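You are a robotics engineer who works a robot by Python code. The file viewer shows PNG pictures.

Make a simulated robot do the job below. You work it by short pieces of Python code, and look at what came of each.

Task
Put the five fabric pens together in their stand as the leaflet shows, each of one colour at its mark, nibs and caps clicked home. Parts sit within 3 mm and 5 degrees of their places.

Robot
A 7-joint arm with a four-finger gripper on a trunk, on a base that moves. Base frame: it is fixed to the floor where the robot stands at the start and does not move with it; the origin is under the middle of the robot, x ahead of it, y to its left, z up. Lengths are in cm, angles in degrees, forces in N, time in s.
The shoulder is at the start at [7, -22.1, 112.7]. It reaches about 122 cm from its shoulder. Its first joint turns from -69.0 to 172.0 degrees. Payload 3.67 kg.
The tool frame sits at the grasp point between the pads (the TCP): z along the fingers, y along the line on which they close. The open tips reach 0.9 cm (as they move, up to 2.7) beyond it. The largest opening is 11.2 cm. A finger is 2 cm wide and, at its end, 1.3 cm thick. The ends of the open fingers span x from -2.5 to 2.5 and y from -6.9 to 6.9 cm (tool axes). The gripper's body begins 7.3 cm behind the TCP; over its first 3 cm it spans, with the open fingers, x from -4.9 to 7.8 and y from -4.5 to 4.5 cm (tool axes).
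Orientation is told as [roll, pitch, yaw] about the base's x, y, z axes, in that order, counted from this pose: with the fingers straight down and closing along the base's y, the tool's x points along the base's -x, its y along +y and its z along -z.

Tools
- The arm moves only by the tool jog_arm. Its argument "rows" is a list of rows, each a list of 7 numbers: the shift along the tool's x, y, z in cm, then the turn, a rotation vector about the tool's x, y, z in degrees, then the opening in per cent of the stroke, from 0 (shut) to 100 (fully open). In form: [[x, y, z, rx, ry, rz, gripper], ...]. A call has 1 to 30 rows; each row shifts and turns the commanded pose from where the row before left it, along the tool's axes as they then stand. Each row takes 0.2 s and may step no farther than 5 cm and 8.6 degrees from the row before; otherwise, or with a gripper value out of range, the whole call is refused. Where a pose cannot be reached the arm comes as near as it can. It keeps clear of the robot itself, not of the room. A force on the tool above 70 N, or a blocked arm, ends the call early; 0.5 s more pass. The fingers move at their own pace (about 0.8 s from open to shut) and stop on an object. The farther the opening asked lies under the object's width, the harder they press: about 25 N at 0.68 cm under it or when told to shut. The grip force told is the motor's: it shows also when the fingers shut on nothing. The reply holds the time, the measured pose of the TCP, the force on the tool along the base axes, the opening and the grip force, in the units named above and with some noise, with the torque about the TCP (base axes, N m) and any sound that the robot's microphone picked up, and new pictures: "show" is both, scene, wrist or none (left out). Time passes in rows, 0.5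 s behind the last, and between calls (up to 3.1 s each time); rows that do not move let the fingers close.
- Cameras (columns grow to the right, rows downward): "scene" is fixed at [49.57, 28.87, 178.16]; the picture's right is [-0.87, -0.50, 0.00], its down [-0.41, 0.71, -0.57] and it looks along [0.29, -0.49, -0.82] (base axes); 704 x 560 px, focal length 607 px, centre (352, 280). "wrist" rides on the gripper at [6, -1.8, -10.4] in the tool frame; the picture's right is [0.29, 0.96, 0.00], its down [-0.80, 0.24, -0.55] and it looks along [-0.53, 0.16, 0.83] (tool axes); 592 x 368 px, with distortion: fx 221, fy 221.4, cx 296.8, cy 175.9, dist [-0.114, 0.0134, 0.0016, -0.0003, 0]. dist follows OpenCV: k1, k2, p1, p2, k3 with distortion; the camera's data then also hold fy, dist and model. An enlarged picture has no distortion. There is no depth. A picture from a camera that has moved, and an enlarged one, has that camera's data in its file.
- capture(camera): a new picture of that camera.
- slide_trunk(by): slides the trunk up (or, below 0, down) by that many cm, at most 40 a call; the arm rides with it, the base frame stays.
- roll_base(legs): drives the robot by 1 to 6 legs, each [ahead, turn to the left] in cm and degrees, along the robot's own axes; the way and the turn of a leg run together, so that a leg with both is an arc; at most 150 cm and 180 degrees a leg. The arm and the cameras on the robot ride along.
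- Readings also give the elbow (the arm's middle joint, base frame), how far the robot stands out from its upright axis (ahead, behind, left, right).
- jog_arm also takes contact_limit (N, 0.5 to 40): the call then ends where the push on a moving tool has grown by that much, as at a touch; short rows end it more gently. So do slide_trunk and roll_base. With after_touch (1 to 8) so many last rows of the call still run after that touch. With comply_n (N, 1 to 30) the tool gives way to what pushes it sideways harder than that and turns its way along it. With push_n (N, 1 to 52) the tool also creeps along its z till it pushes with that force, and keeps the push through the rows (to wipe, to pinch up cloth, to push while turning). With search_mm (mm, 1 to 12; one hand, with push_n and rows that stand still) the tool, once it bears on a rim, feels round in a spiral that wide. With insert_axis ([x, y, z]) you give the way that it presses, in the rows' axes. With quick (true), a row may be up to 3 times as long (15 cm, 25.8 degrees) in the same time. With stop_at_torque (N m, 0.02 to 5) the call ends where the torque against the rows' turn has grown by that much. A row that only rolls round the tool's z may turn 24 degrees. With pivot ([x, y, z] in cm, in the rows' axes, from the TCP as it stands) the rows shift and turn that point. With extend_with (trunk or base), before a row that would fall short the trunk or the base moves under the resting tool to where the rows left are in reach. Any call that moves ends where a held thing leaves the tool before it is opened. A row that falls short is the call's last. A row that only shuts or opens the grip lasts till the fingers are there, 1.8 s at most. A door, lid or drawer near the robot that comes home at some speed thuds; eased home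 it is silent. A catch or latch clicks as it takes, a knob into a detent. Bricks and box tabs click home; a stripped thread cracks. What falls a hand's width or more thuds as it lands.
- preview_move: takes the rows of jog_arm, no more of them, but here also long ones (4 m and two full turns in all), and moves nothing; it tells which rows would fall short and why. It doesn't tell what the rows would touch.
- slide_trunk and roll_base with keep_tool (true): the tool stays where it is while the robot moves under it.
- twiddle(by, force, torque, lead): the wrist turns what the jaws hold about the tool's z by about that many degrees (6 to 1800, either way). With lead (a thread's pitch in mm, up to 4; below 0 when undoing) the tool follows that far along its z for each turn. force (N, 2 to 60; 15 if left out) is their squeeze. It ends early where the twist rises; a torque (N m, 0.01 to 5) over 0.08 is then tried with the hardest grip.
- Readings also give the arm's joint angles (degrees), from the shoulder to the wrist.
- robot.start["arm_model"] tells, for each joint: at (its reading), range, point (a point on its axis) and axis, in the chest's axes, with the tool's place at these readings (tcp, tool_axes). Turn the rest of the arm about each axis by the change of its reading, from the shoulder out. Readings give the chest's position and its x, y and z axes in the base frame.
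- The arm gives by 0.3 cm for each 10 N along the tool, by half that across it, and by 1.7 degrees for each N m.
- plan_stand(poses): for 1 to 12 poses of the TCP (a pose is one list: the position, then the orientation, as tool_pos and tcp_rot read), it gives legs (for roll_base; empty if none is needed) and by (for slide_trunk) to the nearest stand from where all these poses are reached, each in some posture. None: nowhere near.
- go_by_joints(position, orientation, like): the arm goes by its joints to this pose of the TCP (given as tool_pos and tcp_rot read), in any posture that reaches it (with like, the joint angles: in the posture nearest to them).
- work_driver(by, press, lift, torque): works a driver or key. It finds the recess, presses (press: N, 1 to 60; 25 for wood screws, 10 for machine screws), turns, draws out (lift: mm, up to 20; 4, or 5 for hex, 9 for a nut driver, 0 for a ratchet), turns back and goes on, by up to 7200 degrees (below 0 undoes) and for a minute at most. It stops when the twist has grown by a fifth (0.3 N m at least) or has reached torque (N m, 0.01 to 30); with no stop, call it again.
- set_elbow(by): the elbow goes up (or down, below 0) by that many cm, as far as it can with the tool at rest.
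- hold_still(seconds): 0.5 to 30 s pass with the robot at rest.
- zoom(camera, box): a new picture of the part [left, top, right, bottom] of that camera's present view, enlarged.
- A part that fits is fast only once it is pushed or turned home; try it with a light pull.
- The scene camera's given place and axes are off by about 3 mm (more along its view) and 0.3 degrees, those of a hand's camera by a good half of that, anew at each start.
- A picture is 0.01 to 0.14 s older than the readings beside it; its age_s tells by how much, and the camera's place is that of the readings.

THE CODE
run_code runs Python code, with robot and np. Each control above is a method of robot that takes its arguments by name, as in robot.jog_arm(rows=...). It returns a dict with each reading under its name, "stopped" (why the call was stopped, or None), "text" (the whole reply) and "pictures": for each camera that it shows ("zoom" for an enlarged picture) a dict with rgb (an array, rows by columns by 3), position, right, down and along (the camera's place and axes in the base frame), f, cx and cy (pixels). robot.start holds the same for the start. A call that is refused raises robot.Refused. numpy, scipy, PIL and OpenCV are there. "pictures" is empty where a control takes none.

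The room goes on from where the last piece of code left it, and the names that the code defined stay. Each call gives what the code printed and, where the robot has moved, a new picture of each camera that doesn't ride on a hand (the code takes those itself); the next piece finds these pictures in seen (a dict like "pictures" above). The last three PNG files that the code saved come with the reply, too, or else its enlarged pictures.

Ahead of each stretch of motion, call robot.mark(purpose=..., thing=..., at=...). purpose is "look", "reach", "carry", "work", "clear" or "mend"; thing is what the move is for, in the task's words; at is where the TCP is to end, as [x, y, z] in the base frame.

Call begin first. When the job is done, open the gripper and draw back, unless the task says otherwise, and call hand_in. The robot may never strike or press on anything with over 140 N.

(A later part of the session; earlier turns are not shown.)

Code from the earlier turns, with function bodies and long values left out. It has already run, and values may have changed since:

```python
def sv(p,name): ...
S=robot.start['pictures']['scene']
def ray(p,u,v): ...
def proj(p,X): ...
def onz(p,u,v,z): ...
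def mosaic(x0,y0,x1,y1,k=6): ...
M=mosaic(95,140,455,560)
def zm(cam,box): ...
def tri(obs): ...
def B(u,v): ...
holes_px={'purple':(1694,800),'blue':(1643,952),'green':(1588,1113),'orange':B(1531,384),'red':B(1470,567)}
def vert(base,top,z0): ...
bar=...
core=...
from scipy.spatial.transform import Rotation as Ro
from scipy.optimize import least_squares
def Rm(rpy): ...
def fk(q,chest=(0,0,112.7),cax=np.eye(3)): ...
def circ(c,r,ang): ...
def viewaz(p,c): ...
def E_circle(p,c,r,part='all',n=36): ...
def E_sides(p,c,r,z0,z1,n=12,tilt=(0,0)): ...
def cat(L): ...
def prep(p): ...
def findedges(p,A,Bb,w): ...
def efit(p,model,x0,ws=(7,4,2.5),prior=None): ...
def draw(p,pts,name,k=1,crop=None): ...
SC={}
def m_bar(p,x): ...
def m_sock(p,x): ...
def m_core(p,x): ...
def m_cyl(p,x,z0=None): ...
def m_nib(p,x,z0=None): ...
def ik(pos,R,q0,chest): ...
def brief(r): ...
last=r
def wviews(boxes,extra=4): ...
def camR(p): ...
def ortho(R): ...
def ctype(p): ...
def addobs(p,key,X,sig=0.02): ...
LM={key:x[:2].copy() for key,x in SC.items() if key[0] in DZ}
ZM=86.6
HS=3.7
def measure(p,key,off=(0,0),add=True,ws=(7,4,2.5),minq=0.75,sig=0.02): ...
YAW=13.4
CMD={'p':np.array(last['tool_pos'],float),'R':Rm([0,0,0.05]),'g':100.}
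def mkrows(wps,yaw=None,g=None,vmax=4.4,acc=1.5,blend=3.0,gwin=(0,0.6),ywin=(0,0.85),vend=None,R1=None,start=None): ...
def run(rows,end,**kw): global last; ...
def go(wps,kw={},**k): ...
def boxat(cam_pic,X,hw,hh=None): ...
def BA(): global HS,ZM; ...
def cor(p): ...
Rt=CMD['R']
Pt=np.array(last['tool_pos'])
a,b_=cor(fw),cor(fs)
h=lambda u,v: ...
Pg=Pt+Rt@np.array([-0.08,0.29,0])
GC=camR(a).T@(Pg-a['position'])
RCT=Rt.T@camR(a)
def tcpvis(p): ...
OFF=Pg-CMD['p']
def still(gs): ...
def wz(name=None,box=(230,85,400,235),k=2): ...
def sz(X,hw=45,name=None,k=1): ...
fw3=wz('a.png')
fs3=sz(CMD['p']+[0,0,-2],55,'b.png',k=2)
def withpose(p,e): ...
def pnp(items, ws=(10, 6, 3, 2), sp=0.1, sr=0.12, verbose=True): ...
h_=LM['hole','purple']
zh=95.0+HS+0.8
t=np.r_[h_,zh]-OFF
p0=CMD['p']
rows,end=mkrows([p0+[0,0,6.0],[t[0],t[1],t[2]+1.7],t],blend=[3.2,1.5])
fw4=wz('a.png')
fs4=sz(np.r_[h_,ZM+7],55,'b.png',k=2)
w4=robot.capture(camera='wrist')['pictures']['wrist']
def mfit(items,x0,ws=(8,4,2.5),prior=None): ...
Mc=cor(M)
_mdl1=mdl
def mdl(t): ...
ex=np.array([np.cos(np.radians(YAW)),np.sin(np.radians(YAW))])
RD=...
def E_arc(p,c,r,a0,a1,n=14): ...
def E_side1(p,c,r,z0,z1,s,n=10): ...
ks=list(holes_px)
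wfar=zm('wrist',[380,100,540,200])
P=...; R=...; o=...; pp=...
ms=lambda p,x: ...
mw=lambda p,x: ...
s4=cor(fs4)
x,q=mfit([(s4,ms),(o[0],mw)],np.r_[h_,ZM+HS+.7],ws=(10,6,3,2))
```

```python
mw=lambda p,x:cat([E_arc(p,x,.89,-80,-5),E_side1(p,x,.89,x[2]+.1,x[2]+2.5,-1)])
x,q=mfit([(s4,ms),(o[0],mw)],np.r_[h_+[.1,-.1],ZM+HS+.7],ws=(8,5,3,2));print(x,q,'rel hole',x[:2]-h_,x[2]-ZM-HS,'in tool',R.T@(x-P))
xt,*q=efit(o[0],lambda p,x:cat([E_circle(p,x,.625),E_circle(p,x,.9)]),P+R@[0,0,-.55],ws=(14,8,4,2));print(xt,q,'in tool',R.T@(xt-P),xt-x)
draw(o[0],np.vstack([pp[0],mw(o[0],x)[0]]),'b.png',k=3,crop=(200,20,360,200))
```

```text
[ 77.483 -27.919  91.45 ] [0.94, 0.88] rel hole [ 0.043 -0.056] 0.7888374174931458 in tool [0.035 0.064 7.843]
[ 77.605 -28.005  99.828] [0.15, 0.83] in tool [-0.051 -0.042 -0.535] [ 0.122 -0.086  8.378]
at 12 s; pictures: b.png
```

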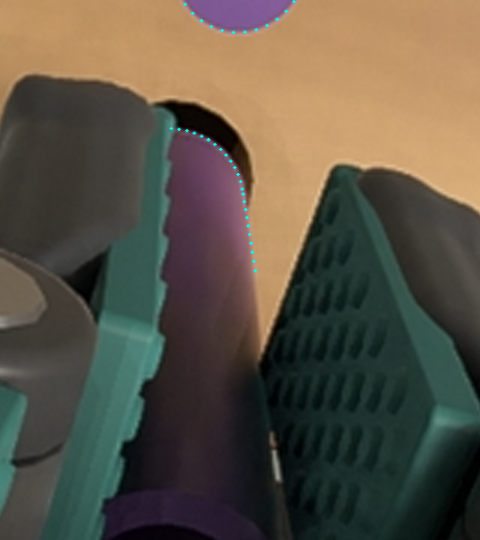

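```python
def vrows(steps,g=None,start=None):
    # world-frame steps at fixed orientation
    st=start or CMD;g=st['g'] if g is None else g
    rows=[[*map(float,st['R'].T@np.array(s,float)),0,0,0,float(g)] for s in steps]
    return rows,{'p':st['p']+np.sum(steps,0),'R':st['R'],'g':g}
steps=[[-.05,.07,-.3],[0,0,-.4],[0,0,-.5],[0,0,-.5],[0,0,-.5],[0,0,-.5],[0,0,-.3],[0,0,-.2],[0,0,-.1],[0,0,-.1],[0,0,-.1],[0,0,-.1]]
r=run(*vrows(steps),contact_limit=3)
fw5=wz('a.png');fs5=sz(np.r_[h_,ZM+7],55,'b.png',k=1)
o,P,R,pp=pnp([(fw5,[('hole','green'),('dot','purple'),('dot','blue')]),(zm('wrist',[380,100,540,200]),[('hole','green'),('hole','orange'),('hole','red'),('dot','red'),('dot','green')])])
```

```text
clock: 15.1 | tool_pos: [77.57, -28.13, 96.02] | tcp_rot: [0.1, 0.1, 13.3] | contact_force: [0.0, -0.4, 1.1] | moment: [0.0, 0.02, -0.01] | grip_width: 1.38 | grasp_force: 15.9 | joints allow a turn about the tool's z of: [120.0, -210.0] | stopped in row 12: the force on the tool changed by as much as was asked; the commanded pose now lies on the row's line, as far along as the tool got
   cmd [ 77.495 -28.101  95.7  ] meas-cmd [ 0.075 -0.029  0.32 ] stopped stopped in row 12: the force on the tool changed by as much as was asked; the commanded pose now lies on the row's line, as far along as the tool got
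pnp e [-0.03  -0.082  0.036 -0.279  0.002 -0.089] med 0.18 inl 280 / 288 | tcp [ 77.435 -27.886  95.991] off [-0.06   0.215  0.291] rot err [ 0.068 -0.118  0.028]
at 15 s; pictures: scene, a.png, b.png
```

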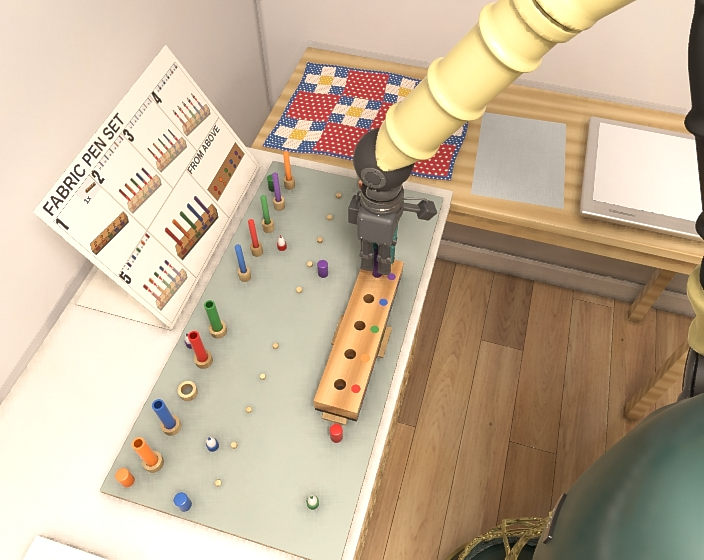

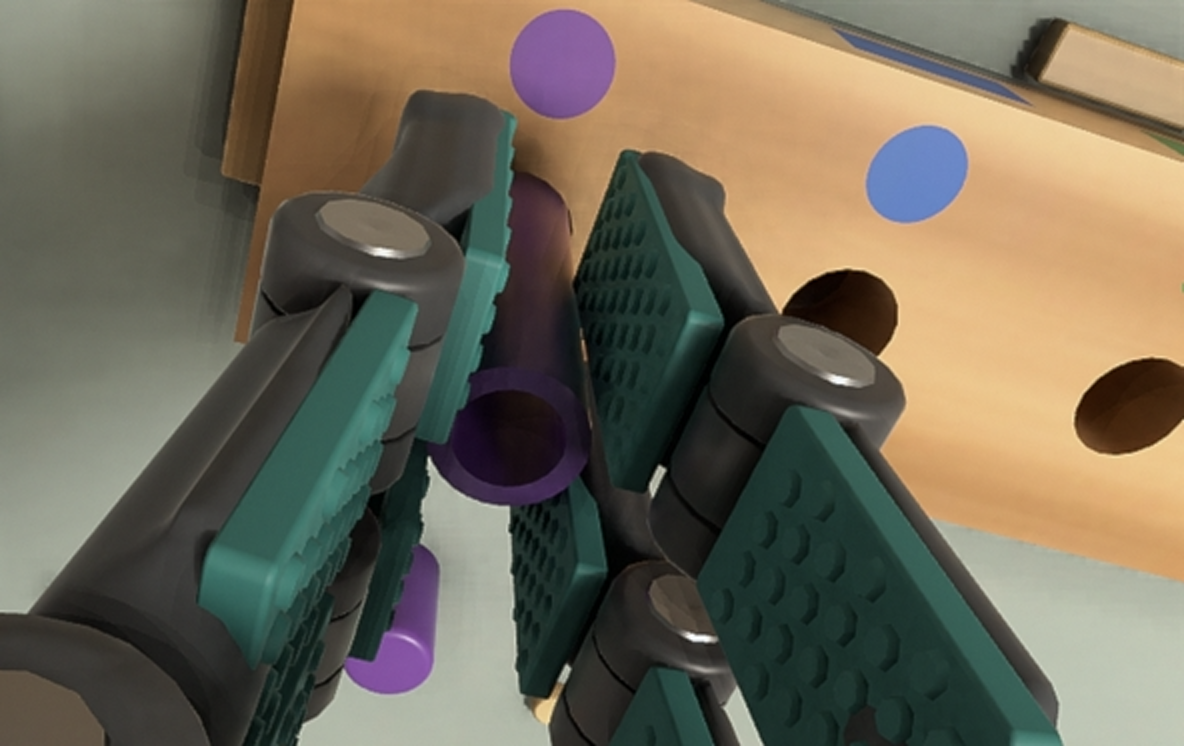

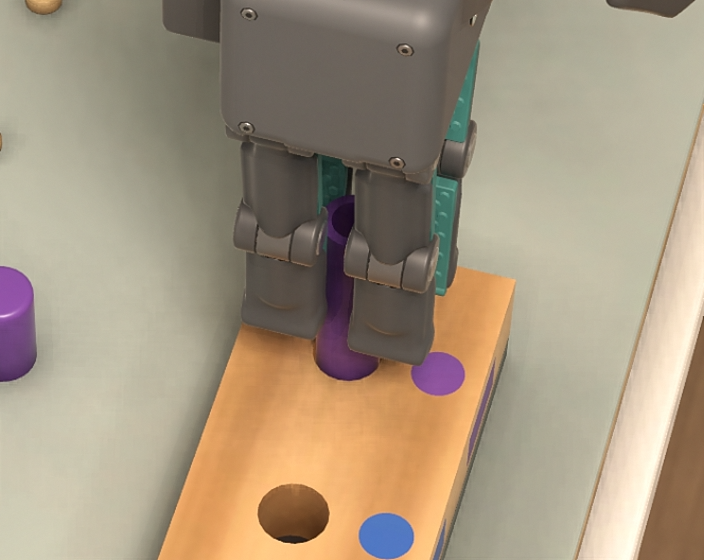

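```python
CMD['p']=np.array([77.495,-28.101,95.98])
def mkrows(wps,yaw=None,g=None,vmax=4.6,acc=1.5,blend=3.0,gwin=(0,0.6),ywin=(0,0.85),R1=None,start=None,dec=1.0,nmax=30):
    st=start or CMD
    pts=[np.array(st['p'],float)]+[np.array(w,float) for w in wps]
    dense=[pts[0]]
    for i in range(1,len(pts)-1):
        a,b,c=pts[i-1],pts[i],pts[i+1];bl=blend[i-1] if hasattr(blend,'__len__') else blend
        bi,bo=bl if hasattr(bl,'__len__') else (bl,bl)
        la,lc=np.linalg.norm(b-a),np.linalg.norm(c-b)
        A=b+(a-b)/la*min(bi,la*(.95 if i==1 else .49));C=b+(c-b)/lc*min(bo,lc*(.95 if i==len(pts)-2 else .49))
        for t in np.linspace(0,1,60): dense.append((1-t)**2*A+2*t*(1-t)*b+t*t*C)
    dense.append(pts[-1]);dense=np.array(dense)
    s0=np.r_[0,np.cumsum(np.linalg.norm(np.diff(dense,axis=0),axis=1))];Ls=s0[-1]
    s=np.linspace(0,Ls,max(int(Ls/0.2),8)+1);ds=s[1]
    D=np.stack([np.interp(s,s0,dense[:,j]) for j in range(3)],1)
    kap=np.r_[0,np.linalg.norm(np.diff(D,2,axis=0),axis=1)/ds**2,0]
    v=np.minimum(vmax,np.sqrt(1.3*acc/(kap+1e-6)));v[0]=.25*acc;v[-1]=.15*dec
    for i in range(1,len(v)): v[i]=min(v[i],np.sqrt(v[i-1]**2+2*acc*ds))
    for i in range(len(v)-2,-1,-1): v[i]=min(v[i],np.sqrt(v[i+1]**2+2*(dec if Ls-s[i]<4 else acc)*ds))
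    T=np.r_[0,np.cumsum(2*ds/(v[1:]+v[:-1]))]
    Ra=st['R'];Rb=R1 if R1 is not None else (Ra if yaw is None else Rm([0,0,yaw]))
    rv=Ro.from_matrix(Ra.T@Rb).as_rotvec();ang=np.degrees(np.linalg.norm(rv))
    g0=st['g'];g1=g0 if g is None else g
    sm=lambda u,w:(lambda t:0.6*t+0.4*t*t*(3-2*t))(np.clip((u-w[0])/(w[1]-w[0]),0,1))
    n=int(np.ceil(T[-1]))
    while ang*np.diff(sm(np.arange(n+1)/n,ywin)).max()>8.4: n+=1
    if n>nmax: raise Exception('too long %d'%n)
    u=np.arange(n+1)/n;ss=np.interp(u*T[-1],T,s)
    P=np.stack([np.interp(ss,s0,dense[:,j]) for j in range(3)],1)
    Rs=[Ra@Ro.from_rotvec(rv*t).as_matrix() for t in sm(u,ywin)]
    rows=[]
    for i in range(n):
        gg=g0+(g1-g0)*np.clip((u[i+1]-gwin[0])/(gwin[1]-gwin[0]),0,1)
        rows.append([float(a) for a in [*(Rs[i].T@(P[i+1]-P[i])),*Ro.from_matrix(Rs[i].T@Rs[i+1]).as_rotvec(degrees=True),gg]])
    return rows,{'p':P[-1],'R':Rb,'g':g1,'P':P,'Rs':Rs}
def L3(p): return [round(float(a),1) for a in p]
def release(thing,dz,g=27,gs=None):
    robot.mark(purpose='clear',thing=thing,at=L3(CMD['p']+[0,0,dz]))
    st=dict(CMD);st['g']=g
    rows,end=mkrows([CMD['p']+[0,0,dz]],start=st,dec=1.5)
    return run(still(gs or [(CMD['g']+g)/2,g])+rows,end)
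def reach(thing,t,zover,g,gs,yaw=None,**k):
    robot.mark(purpose='reach',thing=thing,at=L3(t))
    rows,end=mkrows([[t[0],t[1],zover],t],g=g,yaw=yaw,blend=[(6,2.5)],**k)
    if gs: rows+=still(gs);end['g']=gs[-1]
    return run(rows,end)
OFFP=np.array([-0.02,0.24,0.1]);OFFS=np.array([-0.03,0.2,0.0])
DONE=['purple']
def standpnp(verbose=True):
    # pose of the wrist camera from dots and empty holes
    w=robot.capture(camera='wrist')['pictures']['wrist'];wc=cor(w);items=[]
    keys=[('dot',k) for k in ks if k!='orange']+[('hole',k) for k in ks if k not in DONE and k!=CUR]
    for key in keys:
        X=np.r_[LM[key],ZM+HS];u,v=proj(wc,X)[0]
        if 25<u<570 and 12<v<200 and not occl(wc,X): items.append((zm('wrist',boxat(w,X,50)),[key]))
    return pnp(items,verbose=verbose,ws=(14,8,4,2))
def occl(p,X,rad=0.6):
    # is X hidden by the fingers?
    P,R=tcpvis(p);o=R.T@(p['position']-P);x=R.T@(X-P);hw=last['grip_width']/2
    for t in np.linspace(0.2,1,120):
        q=o+(x-o)*t;m=rad*t
        if -7.3<q[2]<2.7+m and abs(q[0])<2.5+m and hw-m<abs(q[1])<hw+(1.4 if q[2]>-1 else 2.2)+m: return True
    return False
def barrel_fetch(k):
    global CUR
    CUR=k
    t=np.r_[(LM['btop',k]+LM['bsock',k])/2,95.0]-OFFP
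    r=reach(k+' barrel',t,102,27,[16,8,8])
    assert 1.25<r['grip_width']<1.55 and np.linalg.norm(r['contact_force'])<4
    robot.mark(purpose='carry',thing=k+' barrel',at=L3([*LM['hole',k],96.0]))
    t=np.r_[LM['hole',k],99.35]-OFFS;p0=CMD['p']
    run(*mkrows([p0+[0,0,6.0],t+[0,0,1.7],t],blend=[(3.2,4),(5,1.5)]))
    return barrel_look(k)
def barrel_look(k):
    h_=LM['hole',k]
    o,P,R,pp=standpnp()
    e=o[0];fw=wz();prep(fw);fw=dict(fw);fw.update({n:e[n] for n in('position','right','down','along','pnp')})
    s=cor(sz(np.r_[h_,ZM+7],55))
    x,q=mfit([(s,ms),(fw,mw)],P+R@[.035,.064,7.84],ws=(6,4,2),prior=[1,1,.1]);print(q,'rel hole',x[:2]-h_,x[2]-ZM-HS,'in tool',R.T@(x-P))
    draw(s,ms(s,x)[0],'a.png');draw(fw,mw(fw,x)[0],'b.png')
    return h_-x[:2],P
release('purple barrel',4.6)
d,P=barrel_fetch('blue')
```

```text
clock: 17.2 | tool_pos: [77.51, -28.08, 100.61] | tcp_rot: [0.1, 0.1, 13.3] | contact_force: [0.7, -0.3, 0.2] | moment: [0.02, -0.01, 0.02] | grip_width: 2.99 | grasp_force: 0.0 | joints allow a turn about the tool's z of: [110.0, -210.0]
   cmd [ 77.495 -28.101 100.58 ] meas-cmd [0.015 0.021 0.03 ] stopped None
clock: 22.2 | tool_pos: [92.27, 11.67, 94.8] | tcp_rot: [-0.2, 0.1, 13.2] | contact_force: [-0.9, 0.5, -0.5] | mean force: [0.06, 0.26, 0.06] | moment: [-0.04, 0.0, 0.01] | grip_width: 1.4 | grasp_force: 16.5 | joints allow a turn about the tool's z of: [0.0, -230.0]
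   cmd [92.143 11.732 94.9  ] meas-cmd [ 0.127 -0.062 -0.1  ] stopped None
clock: 25.4 | tool_pos: [76.2, -22.88, 99.28] | tcp_rot: [0.0, 0.0, 13.3] | contact_force: [0.6, 0.6, -0.2] | moment: [-0.01, 0.0, 0.01] | grip_width: 1.4 | grasp_force: 16.8 | joints allow a turn about the tool's z of: [120.0, -220.0]
   cmd [ 76.147 -22.609  99.35 ] meas-cmd [ 0.053 -0.271 -0.07 ] stopped None
pnp e [-0.076 -0.016 -0.004 -0.232 -0.059 -0.076] med 0.28 inl 216 / 216 | tcp [ 76.059 -22.57   99.331] off [-0.088  0.039 -0.019] rot err [-0.096 -0.22   0.123]
[0.94, 0.92] rel hole [-0.002 -0.197] 1.010588571185072 in tool [-0.02  -0.029  7.659]
at 25 s; pictures: scene, a.png, b.png
```

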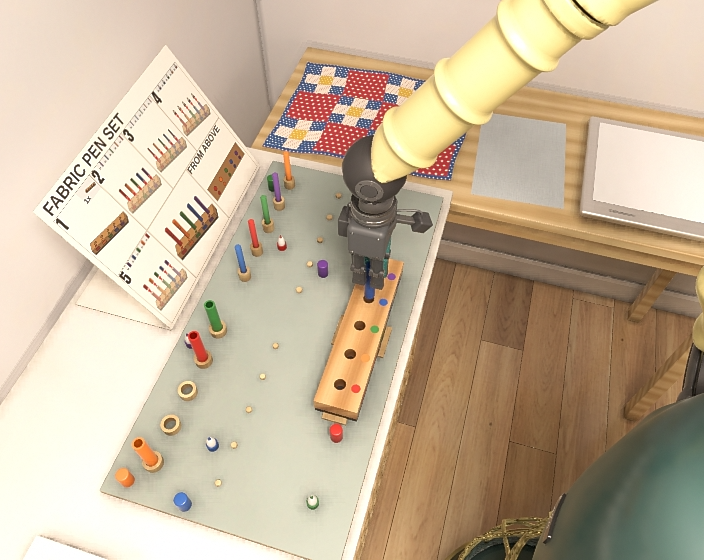

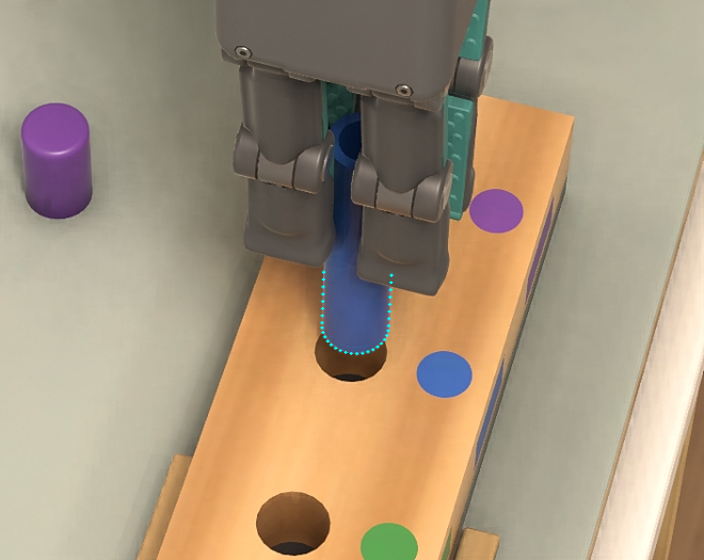

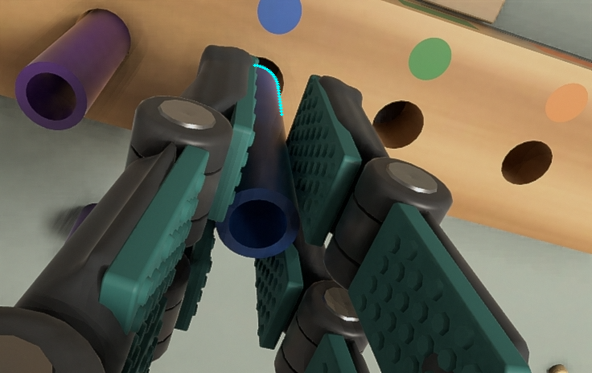

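```python
def resync(r,P0,dirn=None):
    # after a touch the commanded pose lies where the tool got: take its height from the readings
    if r['stopped']:
        CMD['p']=np.array([CMD['p'][0],CMD['p'][1],r['tool_pos'][2]-0.02])
def insert(d,travel,limit=5,first=0.35,fast=0.5):
    steps=[[d[0],d[1],-first]];rem=travel-first-0.35
    n=int(np.ceil(rem/fast));steps+=[[0,0,-rem/n]]*n+[[0,0,-.2],[0,0,-.12],[0,0,-.1],[0,0,-.1],[0,0,-.08]]
    z0=CMD['p'][2]
    r=run(*vrows(steps),contact_limit=limit);resync(r,None)
    print('   went',round(z0-r['tool_pos'][2],2),'of',round(travel,2))
    return r,z0-r['tool_pos'][2]
r,went=insert(d*0.9,3.52)
fw5=wz('a.png',k=1);o,P,R,pp=standpnp()
```

```text
clock: 28.3 | tool_pos: [76.1, -22.56, 95.86] | tcp_rot: [-0.1, 0.0, 13.3] | contact_force: [0.4, -3.0, 1.0] | moment: [-0.09, -0.06, -0.01] | grip_width: 1.4 | grasp_force: 15.6 | joints allow a turn about the tool's z of: [120.0, -220.0] | stopped in row 12: the force on the tool changed by as much as was asked; the commanded pose now lies on the row's line, as far along as the tool got
   cmd [ 76.149 -22.432  95.58 ] meas-cmd [-0.049 -0.128  0.28 ] stopped stopped in row 12: the force on the tool changed by as much as was asked; the commanded pose now lies on the row's line, as far along as the tool got
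   went 3.49 of 3.52
pnp e [-0.153 -0.101 -0.005 -0.246  0.043 -0.014] med 0.24 inl 180 / 180 | tcp [ 76.021 -22.298  95.802] off [-0.128  0.134 -0.038] rot err [-0.278 -0.292  0.098]
at 28 s; pictures: scene, a.png
```

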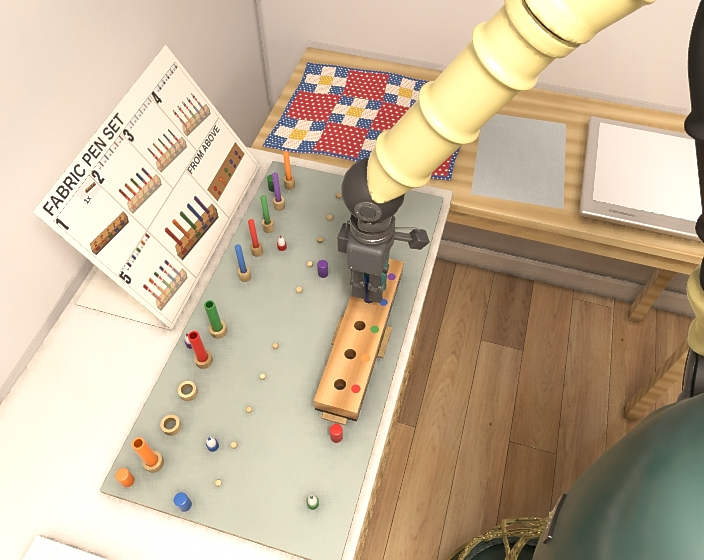

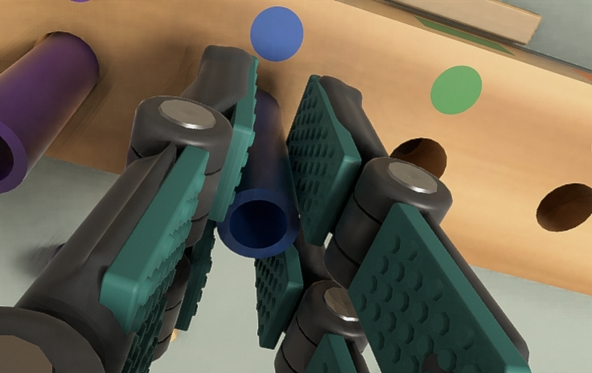

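```python
def addrows(a,steps,g=None):
    rows,end=a;r2,e2=vrows(steps,g=g,start=end);return rows+r2,e2
def barrel_fetch(k):
    global CUR
    CUR=k
    t=np.r_[(LM['btop',k]+LM['bsock',k])/2,95.0]-OFFP
    r=reach(k+' barrel',t,102,27,[16,8,8])
    assert 1.25<r['grip_width']<1.55 and np.linalg.norm(r['contact_force'])<4
    robot.mark(purpose='carry',thing=k+' barrel',at=L3([*LM['hole',k],96.0]))
    t=np.r_[LM['hole',k],99.3]-OFFS;p0=CMD['p']
    run(*addrows(mkrows([p0+[0,0,6.5],t+[0,0,2.6],t+[0,0,.4]],blend=[(3.2,4),(5,1.5)]),[[0,0,-.25],[0,0,-.15]]))
    return barrel_look(k)
DONE.append('blue')
release('blue barrel',4.7)
d,P=barrel_fetch('green')
```

```text
clock: 30.4 | tool_pos: [76.07, -22.46, 100.54] | tcp_rot: [0.1, 0.2, 13.4] | contact_force: [0.3, -0.4, -0.2] | moment: [0.0, -0.02, -0.01] | grip_width: 2.98 | grasp_force: 0.0 | joints allow a turn about the tool's z of: [110.0, -220.0]
   cmd [ 76.149 -22.432 100.54 ] meas-cmd [-0.079 -0.028  0.   ] stopped None
clock: 34.3 | tool_pos: [96.47, -5.89, 94.93] | tcp_rot: [0.1, 0.2, 13.4] | contact_force: [0.2, 0.0, 0.4] | mean force: [0.23, -0.15, 0.28] | moment: [0.01, 0.01, -0.01] | grip_width: 1.38 | grasp_force: 16.1 | joints allow a turn about the tool's z of: [70.0, -220.0]
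   cmd [96.387 -5.796 94.9  ] meas-cmd [ 0.083 -0.094  0.03 ] stopped None
clock: 37.3 | tool_pos: [74.84, -17.23, 99.2] | tcp_rot: [0.1, 0.2, 13.4] | contact_force: [-0.4, -0.1, 0.9] | moment: [0.05, -0.03, -0.02] | grip_width: 1.38 | grasp_force: 16.1 | joints allow a turn about the tool's z of: [100.0, -220.0]
   cmd [ 74.827 -17.165  99.3  ] meas-cmd [ 0.013 -0.065 -0.1  ] stopped None
pnp e [-0.035 -0.085 -0.001 -0.451 -0.008 -0.129] med 0.26 inl 180 / 180 | tcp [ 74.69  -16.988  99.274] off [-0.137  0.178 -0.026] rot err [ 0.06  -0.265  0.094]
[0.82, 0.88] rel hole [-0.041  0.027] 0.8559837886597466 in tool [-0.039  0.033  7.757]
at 37 s; pictures: scene, a.png, b.png
```

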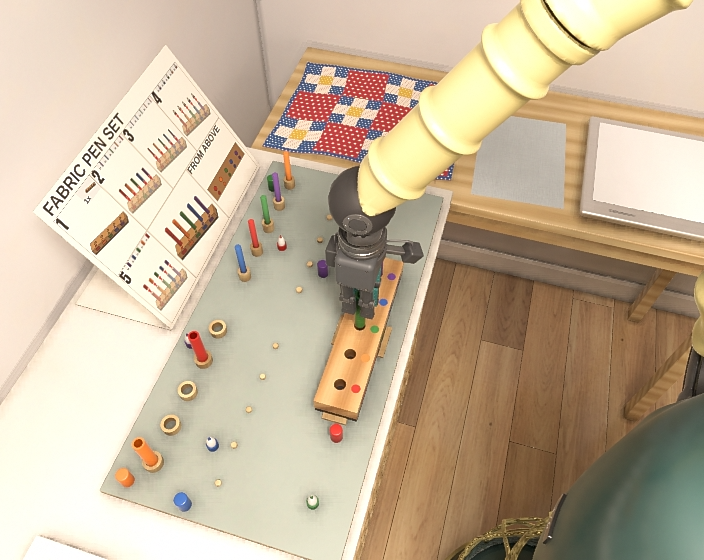

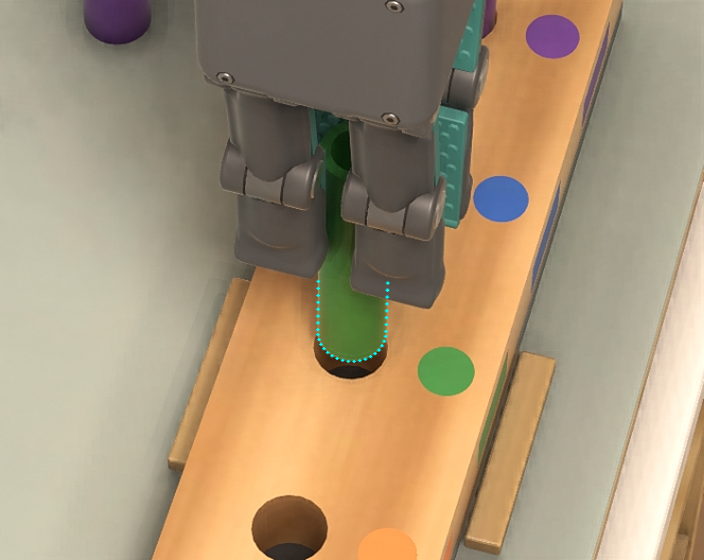

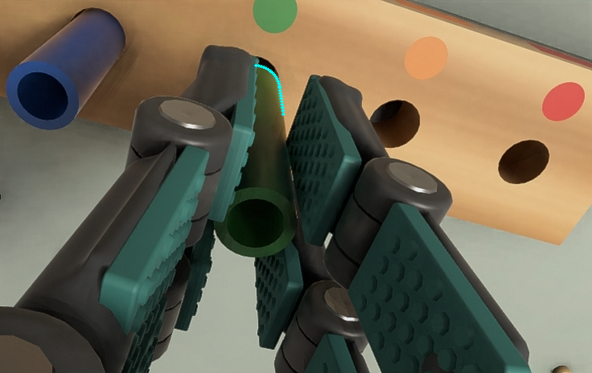

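```python
r,went=insert(d*0.7,0.856+2.52)
assert went>3.1
DONE.append('green')
release('green barrel',4.7)
d,P=barrel_fetch('orange')
```

```text
clock: 40.2 | tool_pos: [74.96, -17.26, 95.83] | tcp_rot: [0.1, 0.2, 13.4] | contact_force: [0.4, -0.8, 0.3] | moment: [-0.06, -0.04, -0.01] | grip_width: 1.38 | grasp_force: 15.9 | joints allow a turn about the tool's z of: [100.0, -230.0] | stopped in row 12: the force on the tool changed by as much as was asked; the commanded pose now lies on the row's line, as far along as the tool got
   cmd [ 74.856 -17.184  95.674] meas-cmd [ 0.104 -0.076  0.156] stopped stopped in row 12: the force on the tool changed by as much as was asked; the commanded pose now lies on the row's line, as far along as the tool got
   went 3.47 of 3.38
clock: 42.3 | tool_pos: [74.79, -17.07, 100.53] | tcp_rot: [0.1, 0.2, 13.4] | contact_force: [0.0, 0.6, -0.2] | moment: [0.02, 0.0, 0.02] | grip_width: 2.97 | grasp_force: 0.0 | joints allow a turn about the tool's z of: [100.0, -220.0]
   cmd [ 74.856 -17.184 100.51 ] meas-cmd [-0.066  0.114  0.02 ] stopped None
clock: 46.6 | tool_pos: [90.66, 17.44, 94.86] | tcp_rot: [0.1, 0.2, 13.4] | contact_force: [-0.6, 0.7, 0.1] | mean force: [0.2, -0.13, -0.09] | moment: [0.01, -0.03, 0.01] | grip_width: 1.41 | grasp_force: 16.3 | joints allow a turn about the tool's z of: [10.0, -230.0]
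   cmd [90.724 17.571 94.9  ] meas-cmd [-0.064 -0.131 -0.04 ] stopped None
clock: 50.1 | tool_pos: [73.44, -11.88, 99.23] | tcp_rot: [0.1, 0.2, 13.4] | contact_force: [0.5, 0.6, -0.5] | moment: [0.0, 0.01, -0.01] | grip_width: 1.41 | grasp_force: 15.7 | joints allow a turn about the tool's z of: [110.0, -230.0]
   cmd [ 73.505 -11.721  99.3  ] meas-cmd [-0.065 -0.159 -0.07 ] stopped None
pnp e [-0.141  0.054 -0.079 -0.012  0.132  0.025] med 0.32 inl 144 / 144 | tcp [ 73.389 -11.662  99.234] off [-0.116  0.059 -0.066] rot err [-0.051  0.217  0.101]
[0.09, 0.71] rel hole [-0.249 -0.137] 0.7619071442320022 in tool [0.127 0.042 7.811]
at 50 s; pictures: scene, a.png, b.png
```

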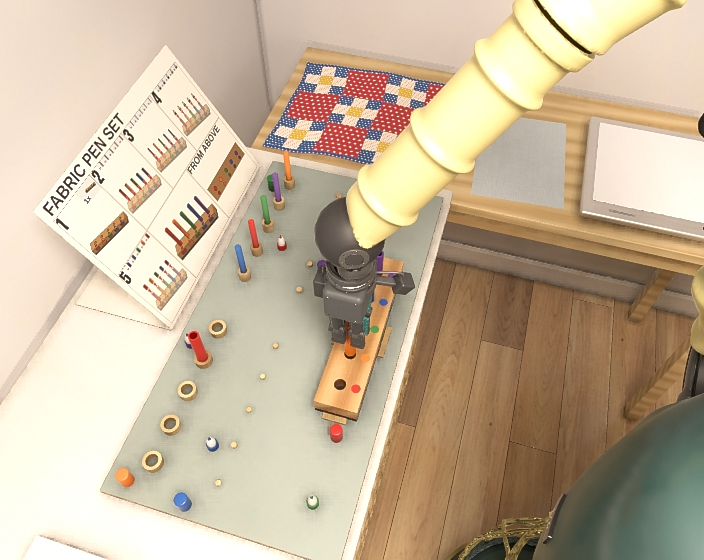

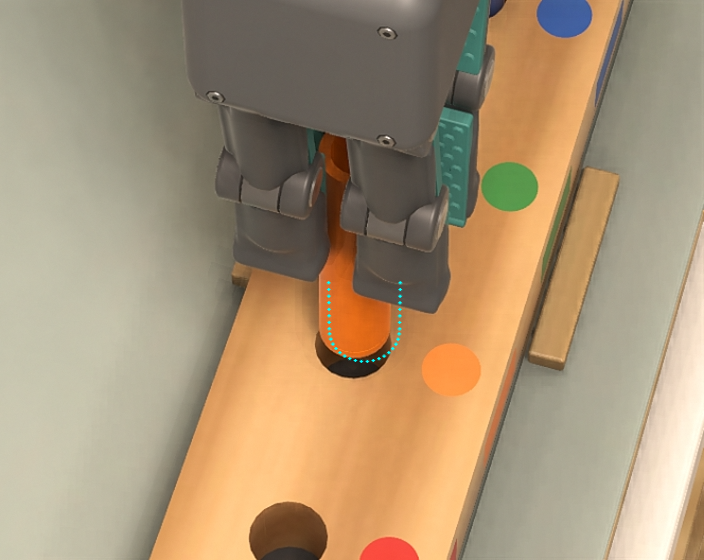

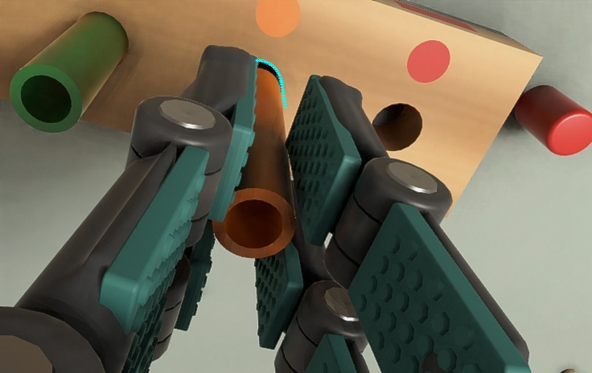

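```python
def bestfit(items,x0,prior,d=0.13,ws=(4,2.5,2)):
    best=None
    for dx in(0,-d,d):
        for dy in(0,-d,d):
            x,q=mfit(items,np.array(x0)+np.r_[dx,dy,np.zeros(len(x0)-2)],ws=ws,prior=prior)
            if best is None or sum(q)>sum(best[1]): best=(x,q)
    return best
def samepose(p,e):
    prep(p);p=dict(p);p.update({n:e[n] for n in('position','right','down','along','pnp')});return p
def barrel_look(k):
    h_=LM['hole',k]
    o,P,R,pp=standpnp()
    fw=samepose(wz(),o[0]);s=sz(np.r_[h_,ZM+7],55);prep(s);s=cor(s)
    x,q=bestfit([(s,ms),(fw,mw)],P+R@[0,0,7.75],prior=[1,1,.1]);print(q,'rel hole',x[:2]-h_,x[2]-ZM-HS,'in tool',R.T@(x-P))
    draw(s,ms(s,x)[0],'a.png');draw(fw,mw(fw,x)[0],'b.png')
    return h_-x[:2],x[2]-ZM-HS
d,hz=barrel_look('orange')
```

```text
pnp e [-0.141  0.054 -0.079 -0.012  0.132  0.025] med 0.32 inl 144 / 144 | tcp [ 73.389 -11.662  99.234] off [-0.116  0.059 -0.066] rot err [-0.051  0.217  0.1  ]
[0.88, 0.88] rel hole [-0.01  -0.054] 0.8323057845546815 in tool [-0.125  0.067  7.74 ]
at 50 s; pictures: a.png, b.png
```

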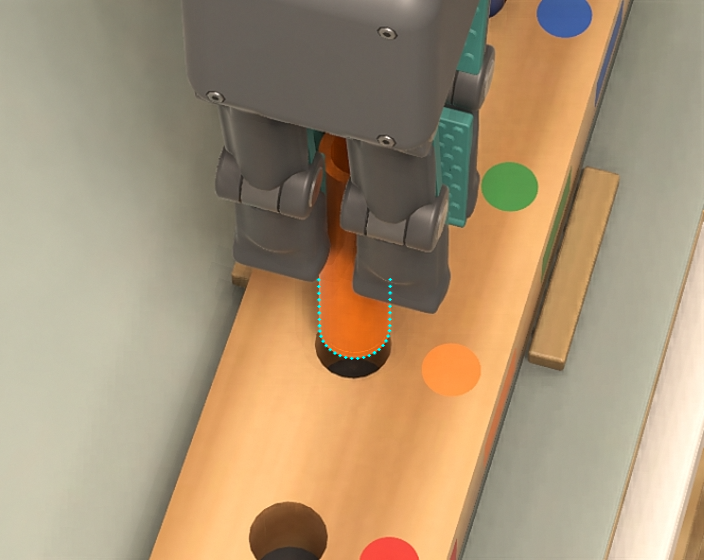

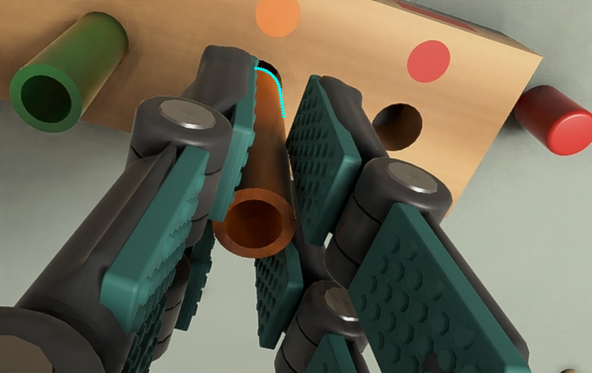

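```python
r,went=insert(d*0.4,hz+2.58)
assert went>3.1
DONE.append('orange')
release('orange barrel',4.7)
d,hz=barrel_fetch('red')
```

```text
clock: 53.2 | tool_pos: [73.59, -11.87, 95.85] | tcp_rot: [0.1, 0.2, 13.4] | contact_force: [-0.3, 0.4, 0.0] | moment: [-0.01, -0.01, -0.03] | grip_width: 1.41 | grasp_force: 16.2 | joints allow a turn about the tool's z of: [110.0, -230.0] | stopped in row 12: the force on the tool changed by as much as was asked; the commanded pose now lies on the row's line, as far along as the tool got
   cmd [ 73.509 -11.699  95.638] meas-cmd [ 0.081 -0.171  0.212] stopped stopped in row 12: the force on the tool changed by as much as was asked; the commanded pose now lies on the row's line, as far along as the tool got
   went 3.45 of 3.41
clock: 55.1 | tool_pos: [73.64, -11.72, 100.54] | tcp_rot: [0.1, 0.2, 13.4] | contact_force: [0.2, -0.2, 0.0] | moment: [0.05, -0.03, 0.01] | grip_width: 3.03 | grasp_force: 0.0 | joints allow a turn about the tool's z of: [110.0, -230.0]
   cmd [ 73.509 -11.699 100.53 ] meas-cmd [ 0.131 -0.021  0.01 ] stopped None
clock: 59.0 | tool_pos: [94.97, -0.06, 94.87] | tcp_rot: [0.1, 0.3, 13.4] | contact_force: [0.4, -0.4, -0.2] | mean force: [-0.03, -0.08, 0.01] | moment: [-0.01, -0.02, -0.04] | grip_width: 1.43 | grasp_force: 15.9 | joints allow a turn about the tool's z of: [80.0, -220.0]
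   cmd [94.974  0.045 94.9  ] meas-cmd [-0.004 -0.105 -0.03 ] stopped None
clock: 62.0 | tool_pos: [72.22, -6.45, 99.36] | tcp_rot: [0.1, 0.2, 13.4] | contact_force: [-0.1, 0.7, -0.4] | moment: [-0.03, 0.02, 0.0] | grip_width: 1.43 | grasp_force: 16.0 | joints allow a turn about the tool's z of: [100.0, -240.0]
   cmd [72.181 -6.267 99.3  ] meas-cmd [ 0.039 -0.183  0.06 ] stopped None
pnp e [-0.008  0.031  0.052 -0.095 -0.031  0.069] med 0.35 inl 144 / 144 | tcp [71.994 -6.147 99.305] off [-0.187  0.12   0.005] rot err [0.02  0.126 0.103]
[0.76, 0.71] rel hole [-0.167 -0.106] 0.9651784438780782 in tool [-0.    -0.029  7.678]
at 62 s; pictures: scene, a.png, b.png
```

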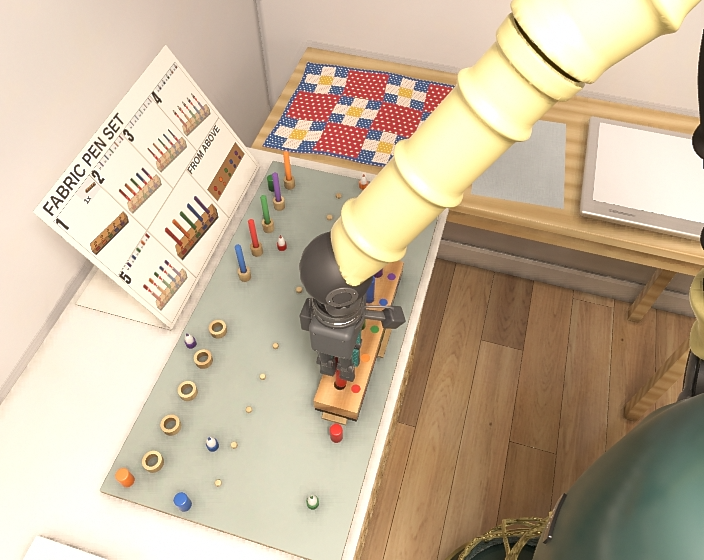

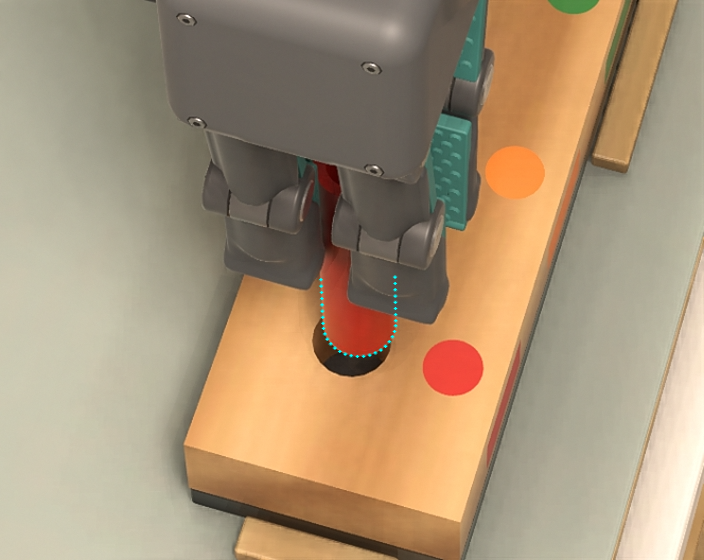

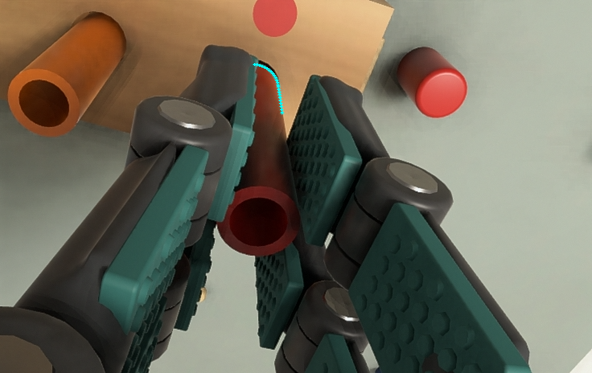

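```python
r,went=insert(d*0.75,hz+2.55)
assert went>3.1
DONE.append('red')
release('red barrel',4.7)
# fingertip depth at 1.4 cm opening
o3,P3,R3,pp=pnp([(fw3,[('bsock','red'),('bsock','blue'),('bsock','purple'),('bsock','orange'),('btop','blue')])],verbose=False)
for n,(pw,ps) in {'L tip':((513,117),(920,594)),'R tip':((626,152),(861,698)),'L hinge':((374,229),(882,322)),'R hinge':((827,354),(737,618)),'L top':((503,260),(842,414))}.items():
    X,e=tri([(o3[0],*h(*pw)),(cor(fs3),*h(*ps))]);print(n,R3.T@(X-P3),e)
Sc=cor(S);b0=onz(Sc,172,329,ZM-.7);b1=onz(Sc,259,167,ZM-.7);u_=(b1-b0)/np.linalg.norm(b1-b0)
for bb,px in[(b0,(36,211)),(b1,(165,45))]:
    o_,d_=ray(Sc,*px);T_=o_+d_*np.dot(bb-o_,u_)/np.dot(d_,u_);print('leaflet',bb,T_,np.dot(T_-bb,[*ex,0]))
w=robot.capture(camera='wrist')['pictures']['wrist'];draw(w,[],'a.png',k=2)
s=sz(np.r_[LM['hole','green'],ZM+6],90,'b.png')
```

```text
clock: 64.6 | tool_pos: [72.27, -6.35, 95.91] | tcp_rot: [0.1, 0.2, 13.4] | contact_force: [0.3, 0.1, 0.5] | moment: [0.0, -0.02, -0.03] | grip_width: 1.43 | grasp_force: 15.9 | joints allow a turn about the tool's z of: [90.0, -240.0] | stopped in row 10: the force on the tool changed by as much as was asked; the commanded pose now lies on the row's line, as far along as the tool got
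   cmd [72.306 -6.188 95.535] meas-cmd [-0.036 -0.162  0.375] stopped stopped in row 10: the force on the tool changed by as much as was asked; the commanded pose now lies on the row's line, as far along as the tool got
   went 3.39 of 3.52
clock: 66.9 | tool_pos: [72.23, -6.29, 100.58] | tcp_rot: [0.1, 0.2, 13.4] | contact_force: [-0.1, -0.3, -1.1] | moment: [-0.03, 0.01, -0.01] | grip_width: 3.0 | grasp_force: 0.1 | joints allow a turn about the tool's z of: [90.0, -240.0]
   cmd [ 72.306  -6.188 100.59 ] meas-cmd [-0.076 -0.102 -0.01 ] stopped None
L tip [ 2.504 -0.733  2.566] [0.05, 0.05]
R tip [2.455 0.725 2.557] [0.01, 0.01]
L hinge [ 2.647 -1.978 -2.36 ] [0.01, 0.01]
R hinge [ 2.645  1.946 -2.297] [0.02, 0.02]
L top [ 2.55  -0.891 -2.   ] [0.02, 0.02]
leaflet [104.074  -2.074  86.321] [118.027   1.345 112.703] 14.365674257619578
leaflet [113.952 -42.385  86.321] [128.227 -38.887 112.654] 14.697443550242083
at 67 s; pictures: scene, a.png, b.png
```

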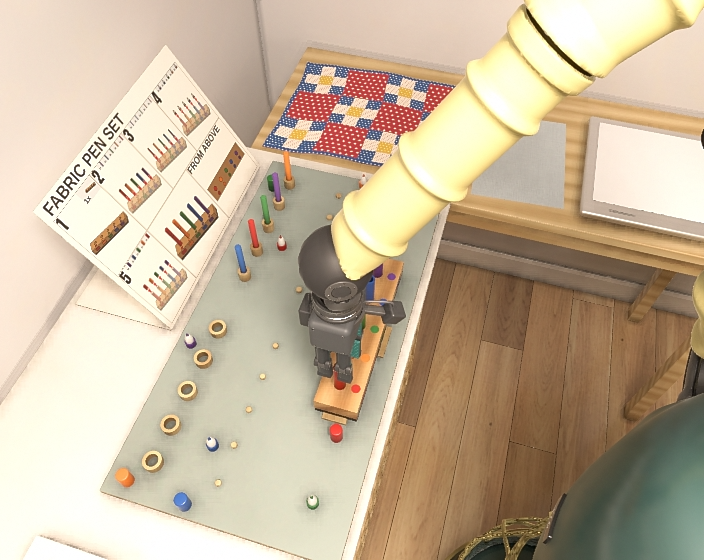

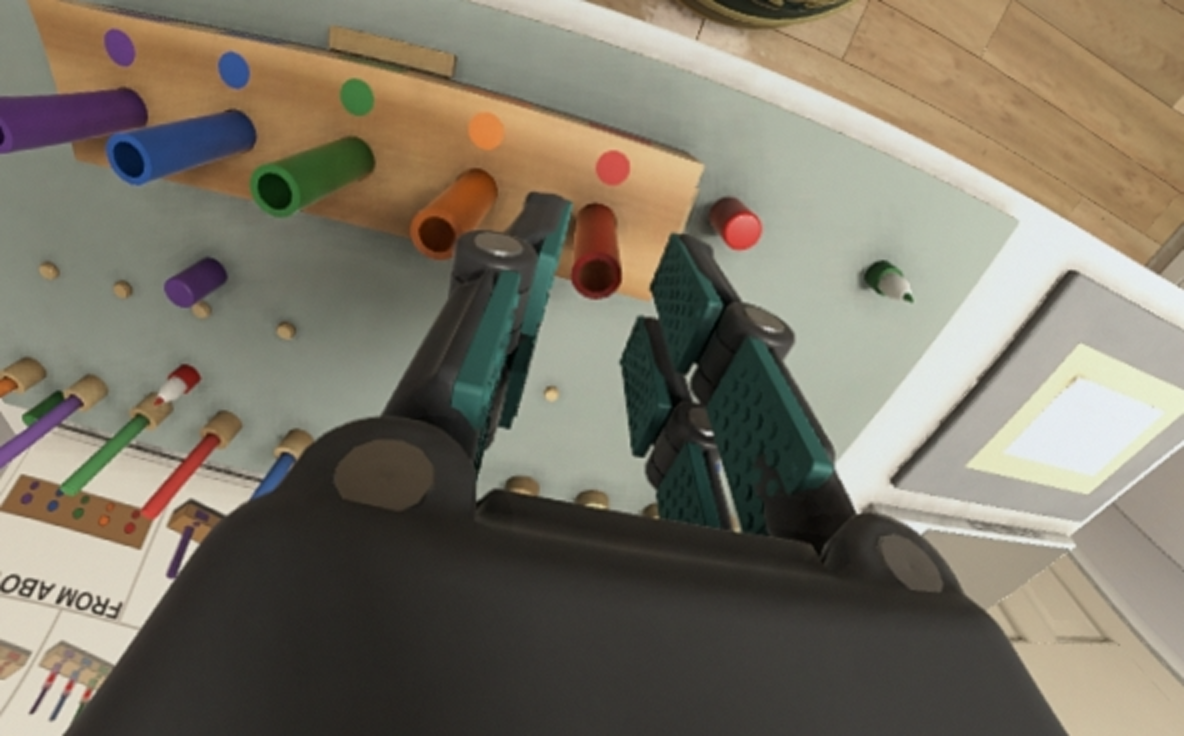

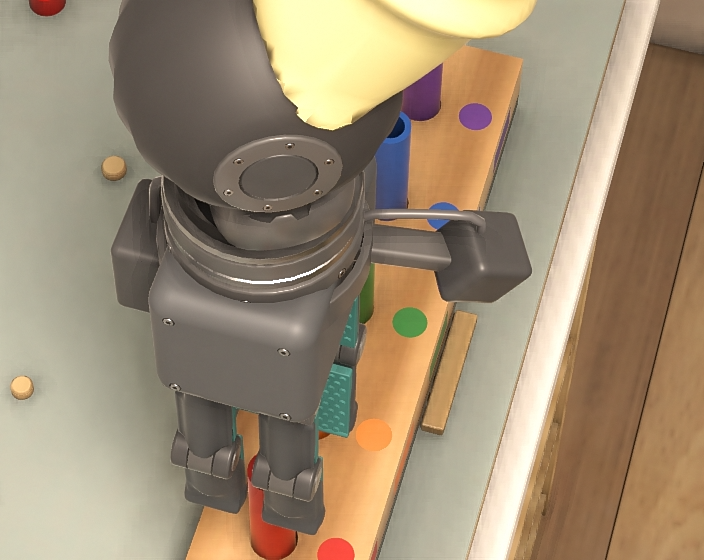

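```python
for k in core:
    s=SC['csock',k];LM['ctop',k]=LM['csock',k].copy()
CX=1.5;TIP=2.58
def core_t(k,depth=1.0): return np.r_[LM['csock',k]+CX*ex,ZM+9.02-depth+TIP]
OFFC=np.array([-0.03,0.2,0.0])
CUR='purple'
t=core_t('purple')-OFFC
r=reach('purple core',t,102.5,23,None)
w=robot.capture(camera='wrist')['pictures']['wrist'];draw(w,[],'a.png',k=2)
fw=wz('b.png');s=sz(t+[0,0,-3],55,'c.png')
```

```text
clock: 70.8 | tool_pos: [104.82, -34.52, 97.55] | tcp_rot: [0.2, 0.0, 13.5] | contact_force: [0.0, -1.0, -0.1] | moment: [-0.02, 0.01, 0.0] | grip_width: 2.6 | grasp_force: 0.2 | joints allow a turn about the tool's z of: [230.0, -190.0]
   cmd [104.94  -34.612  97.621] meas-cmd [-0.12   0.092 -0.071] stopped None
at 71 s; pictures: scene, a.png, b.png, c.png
```

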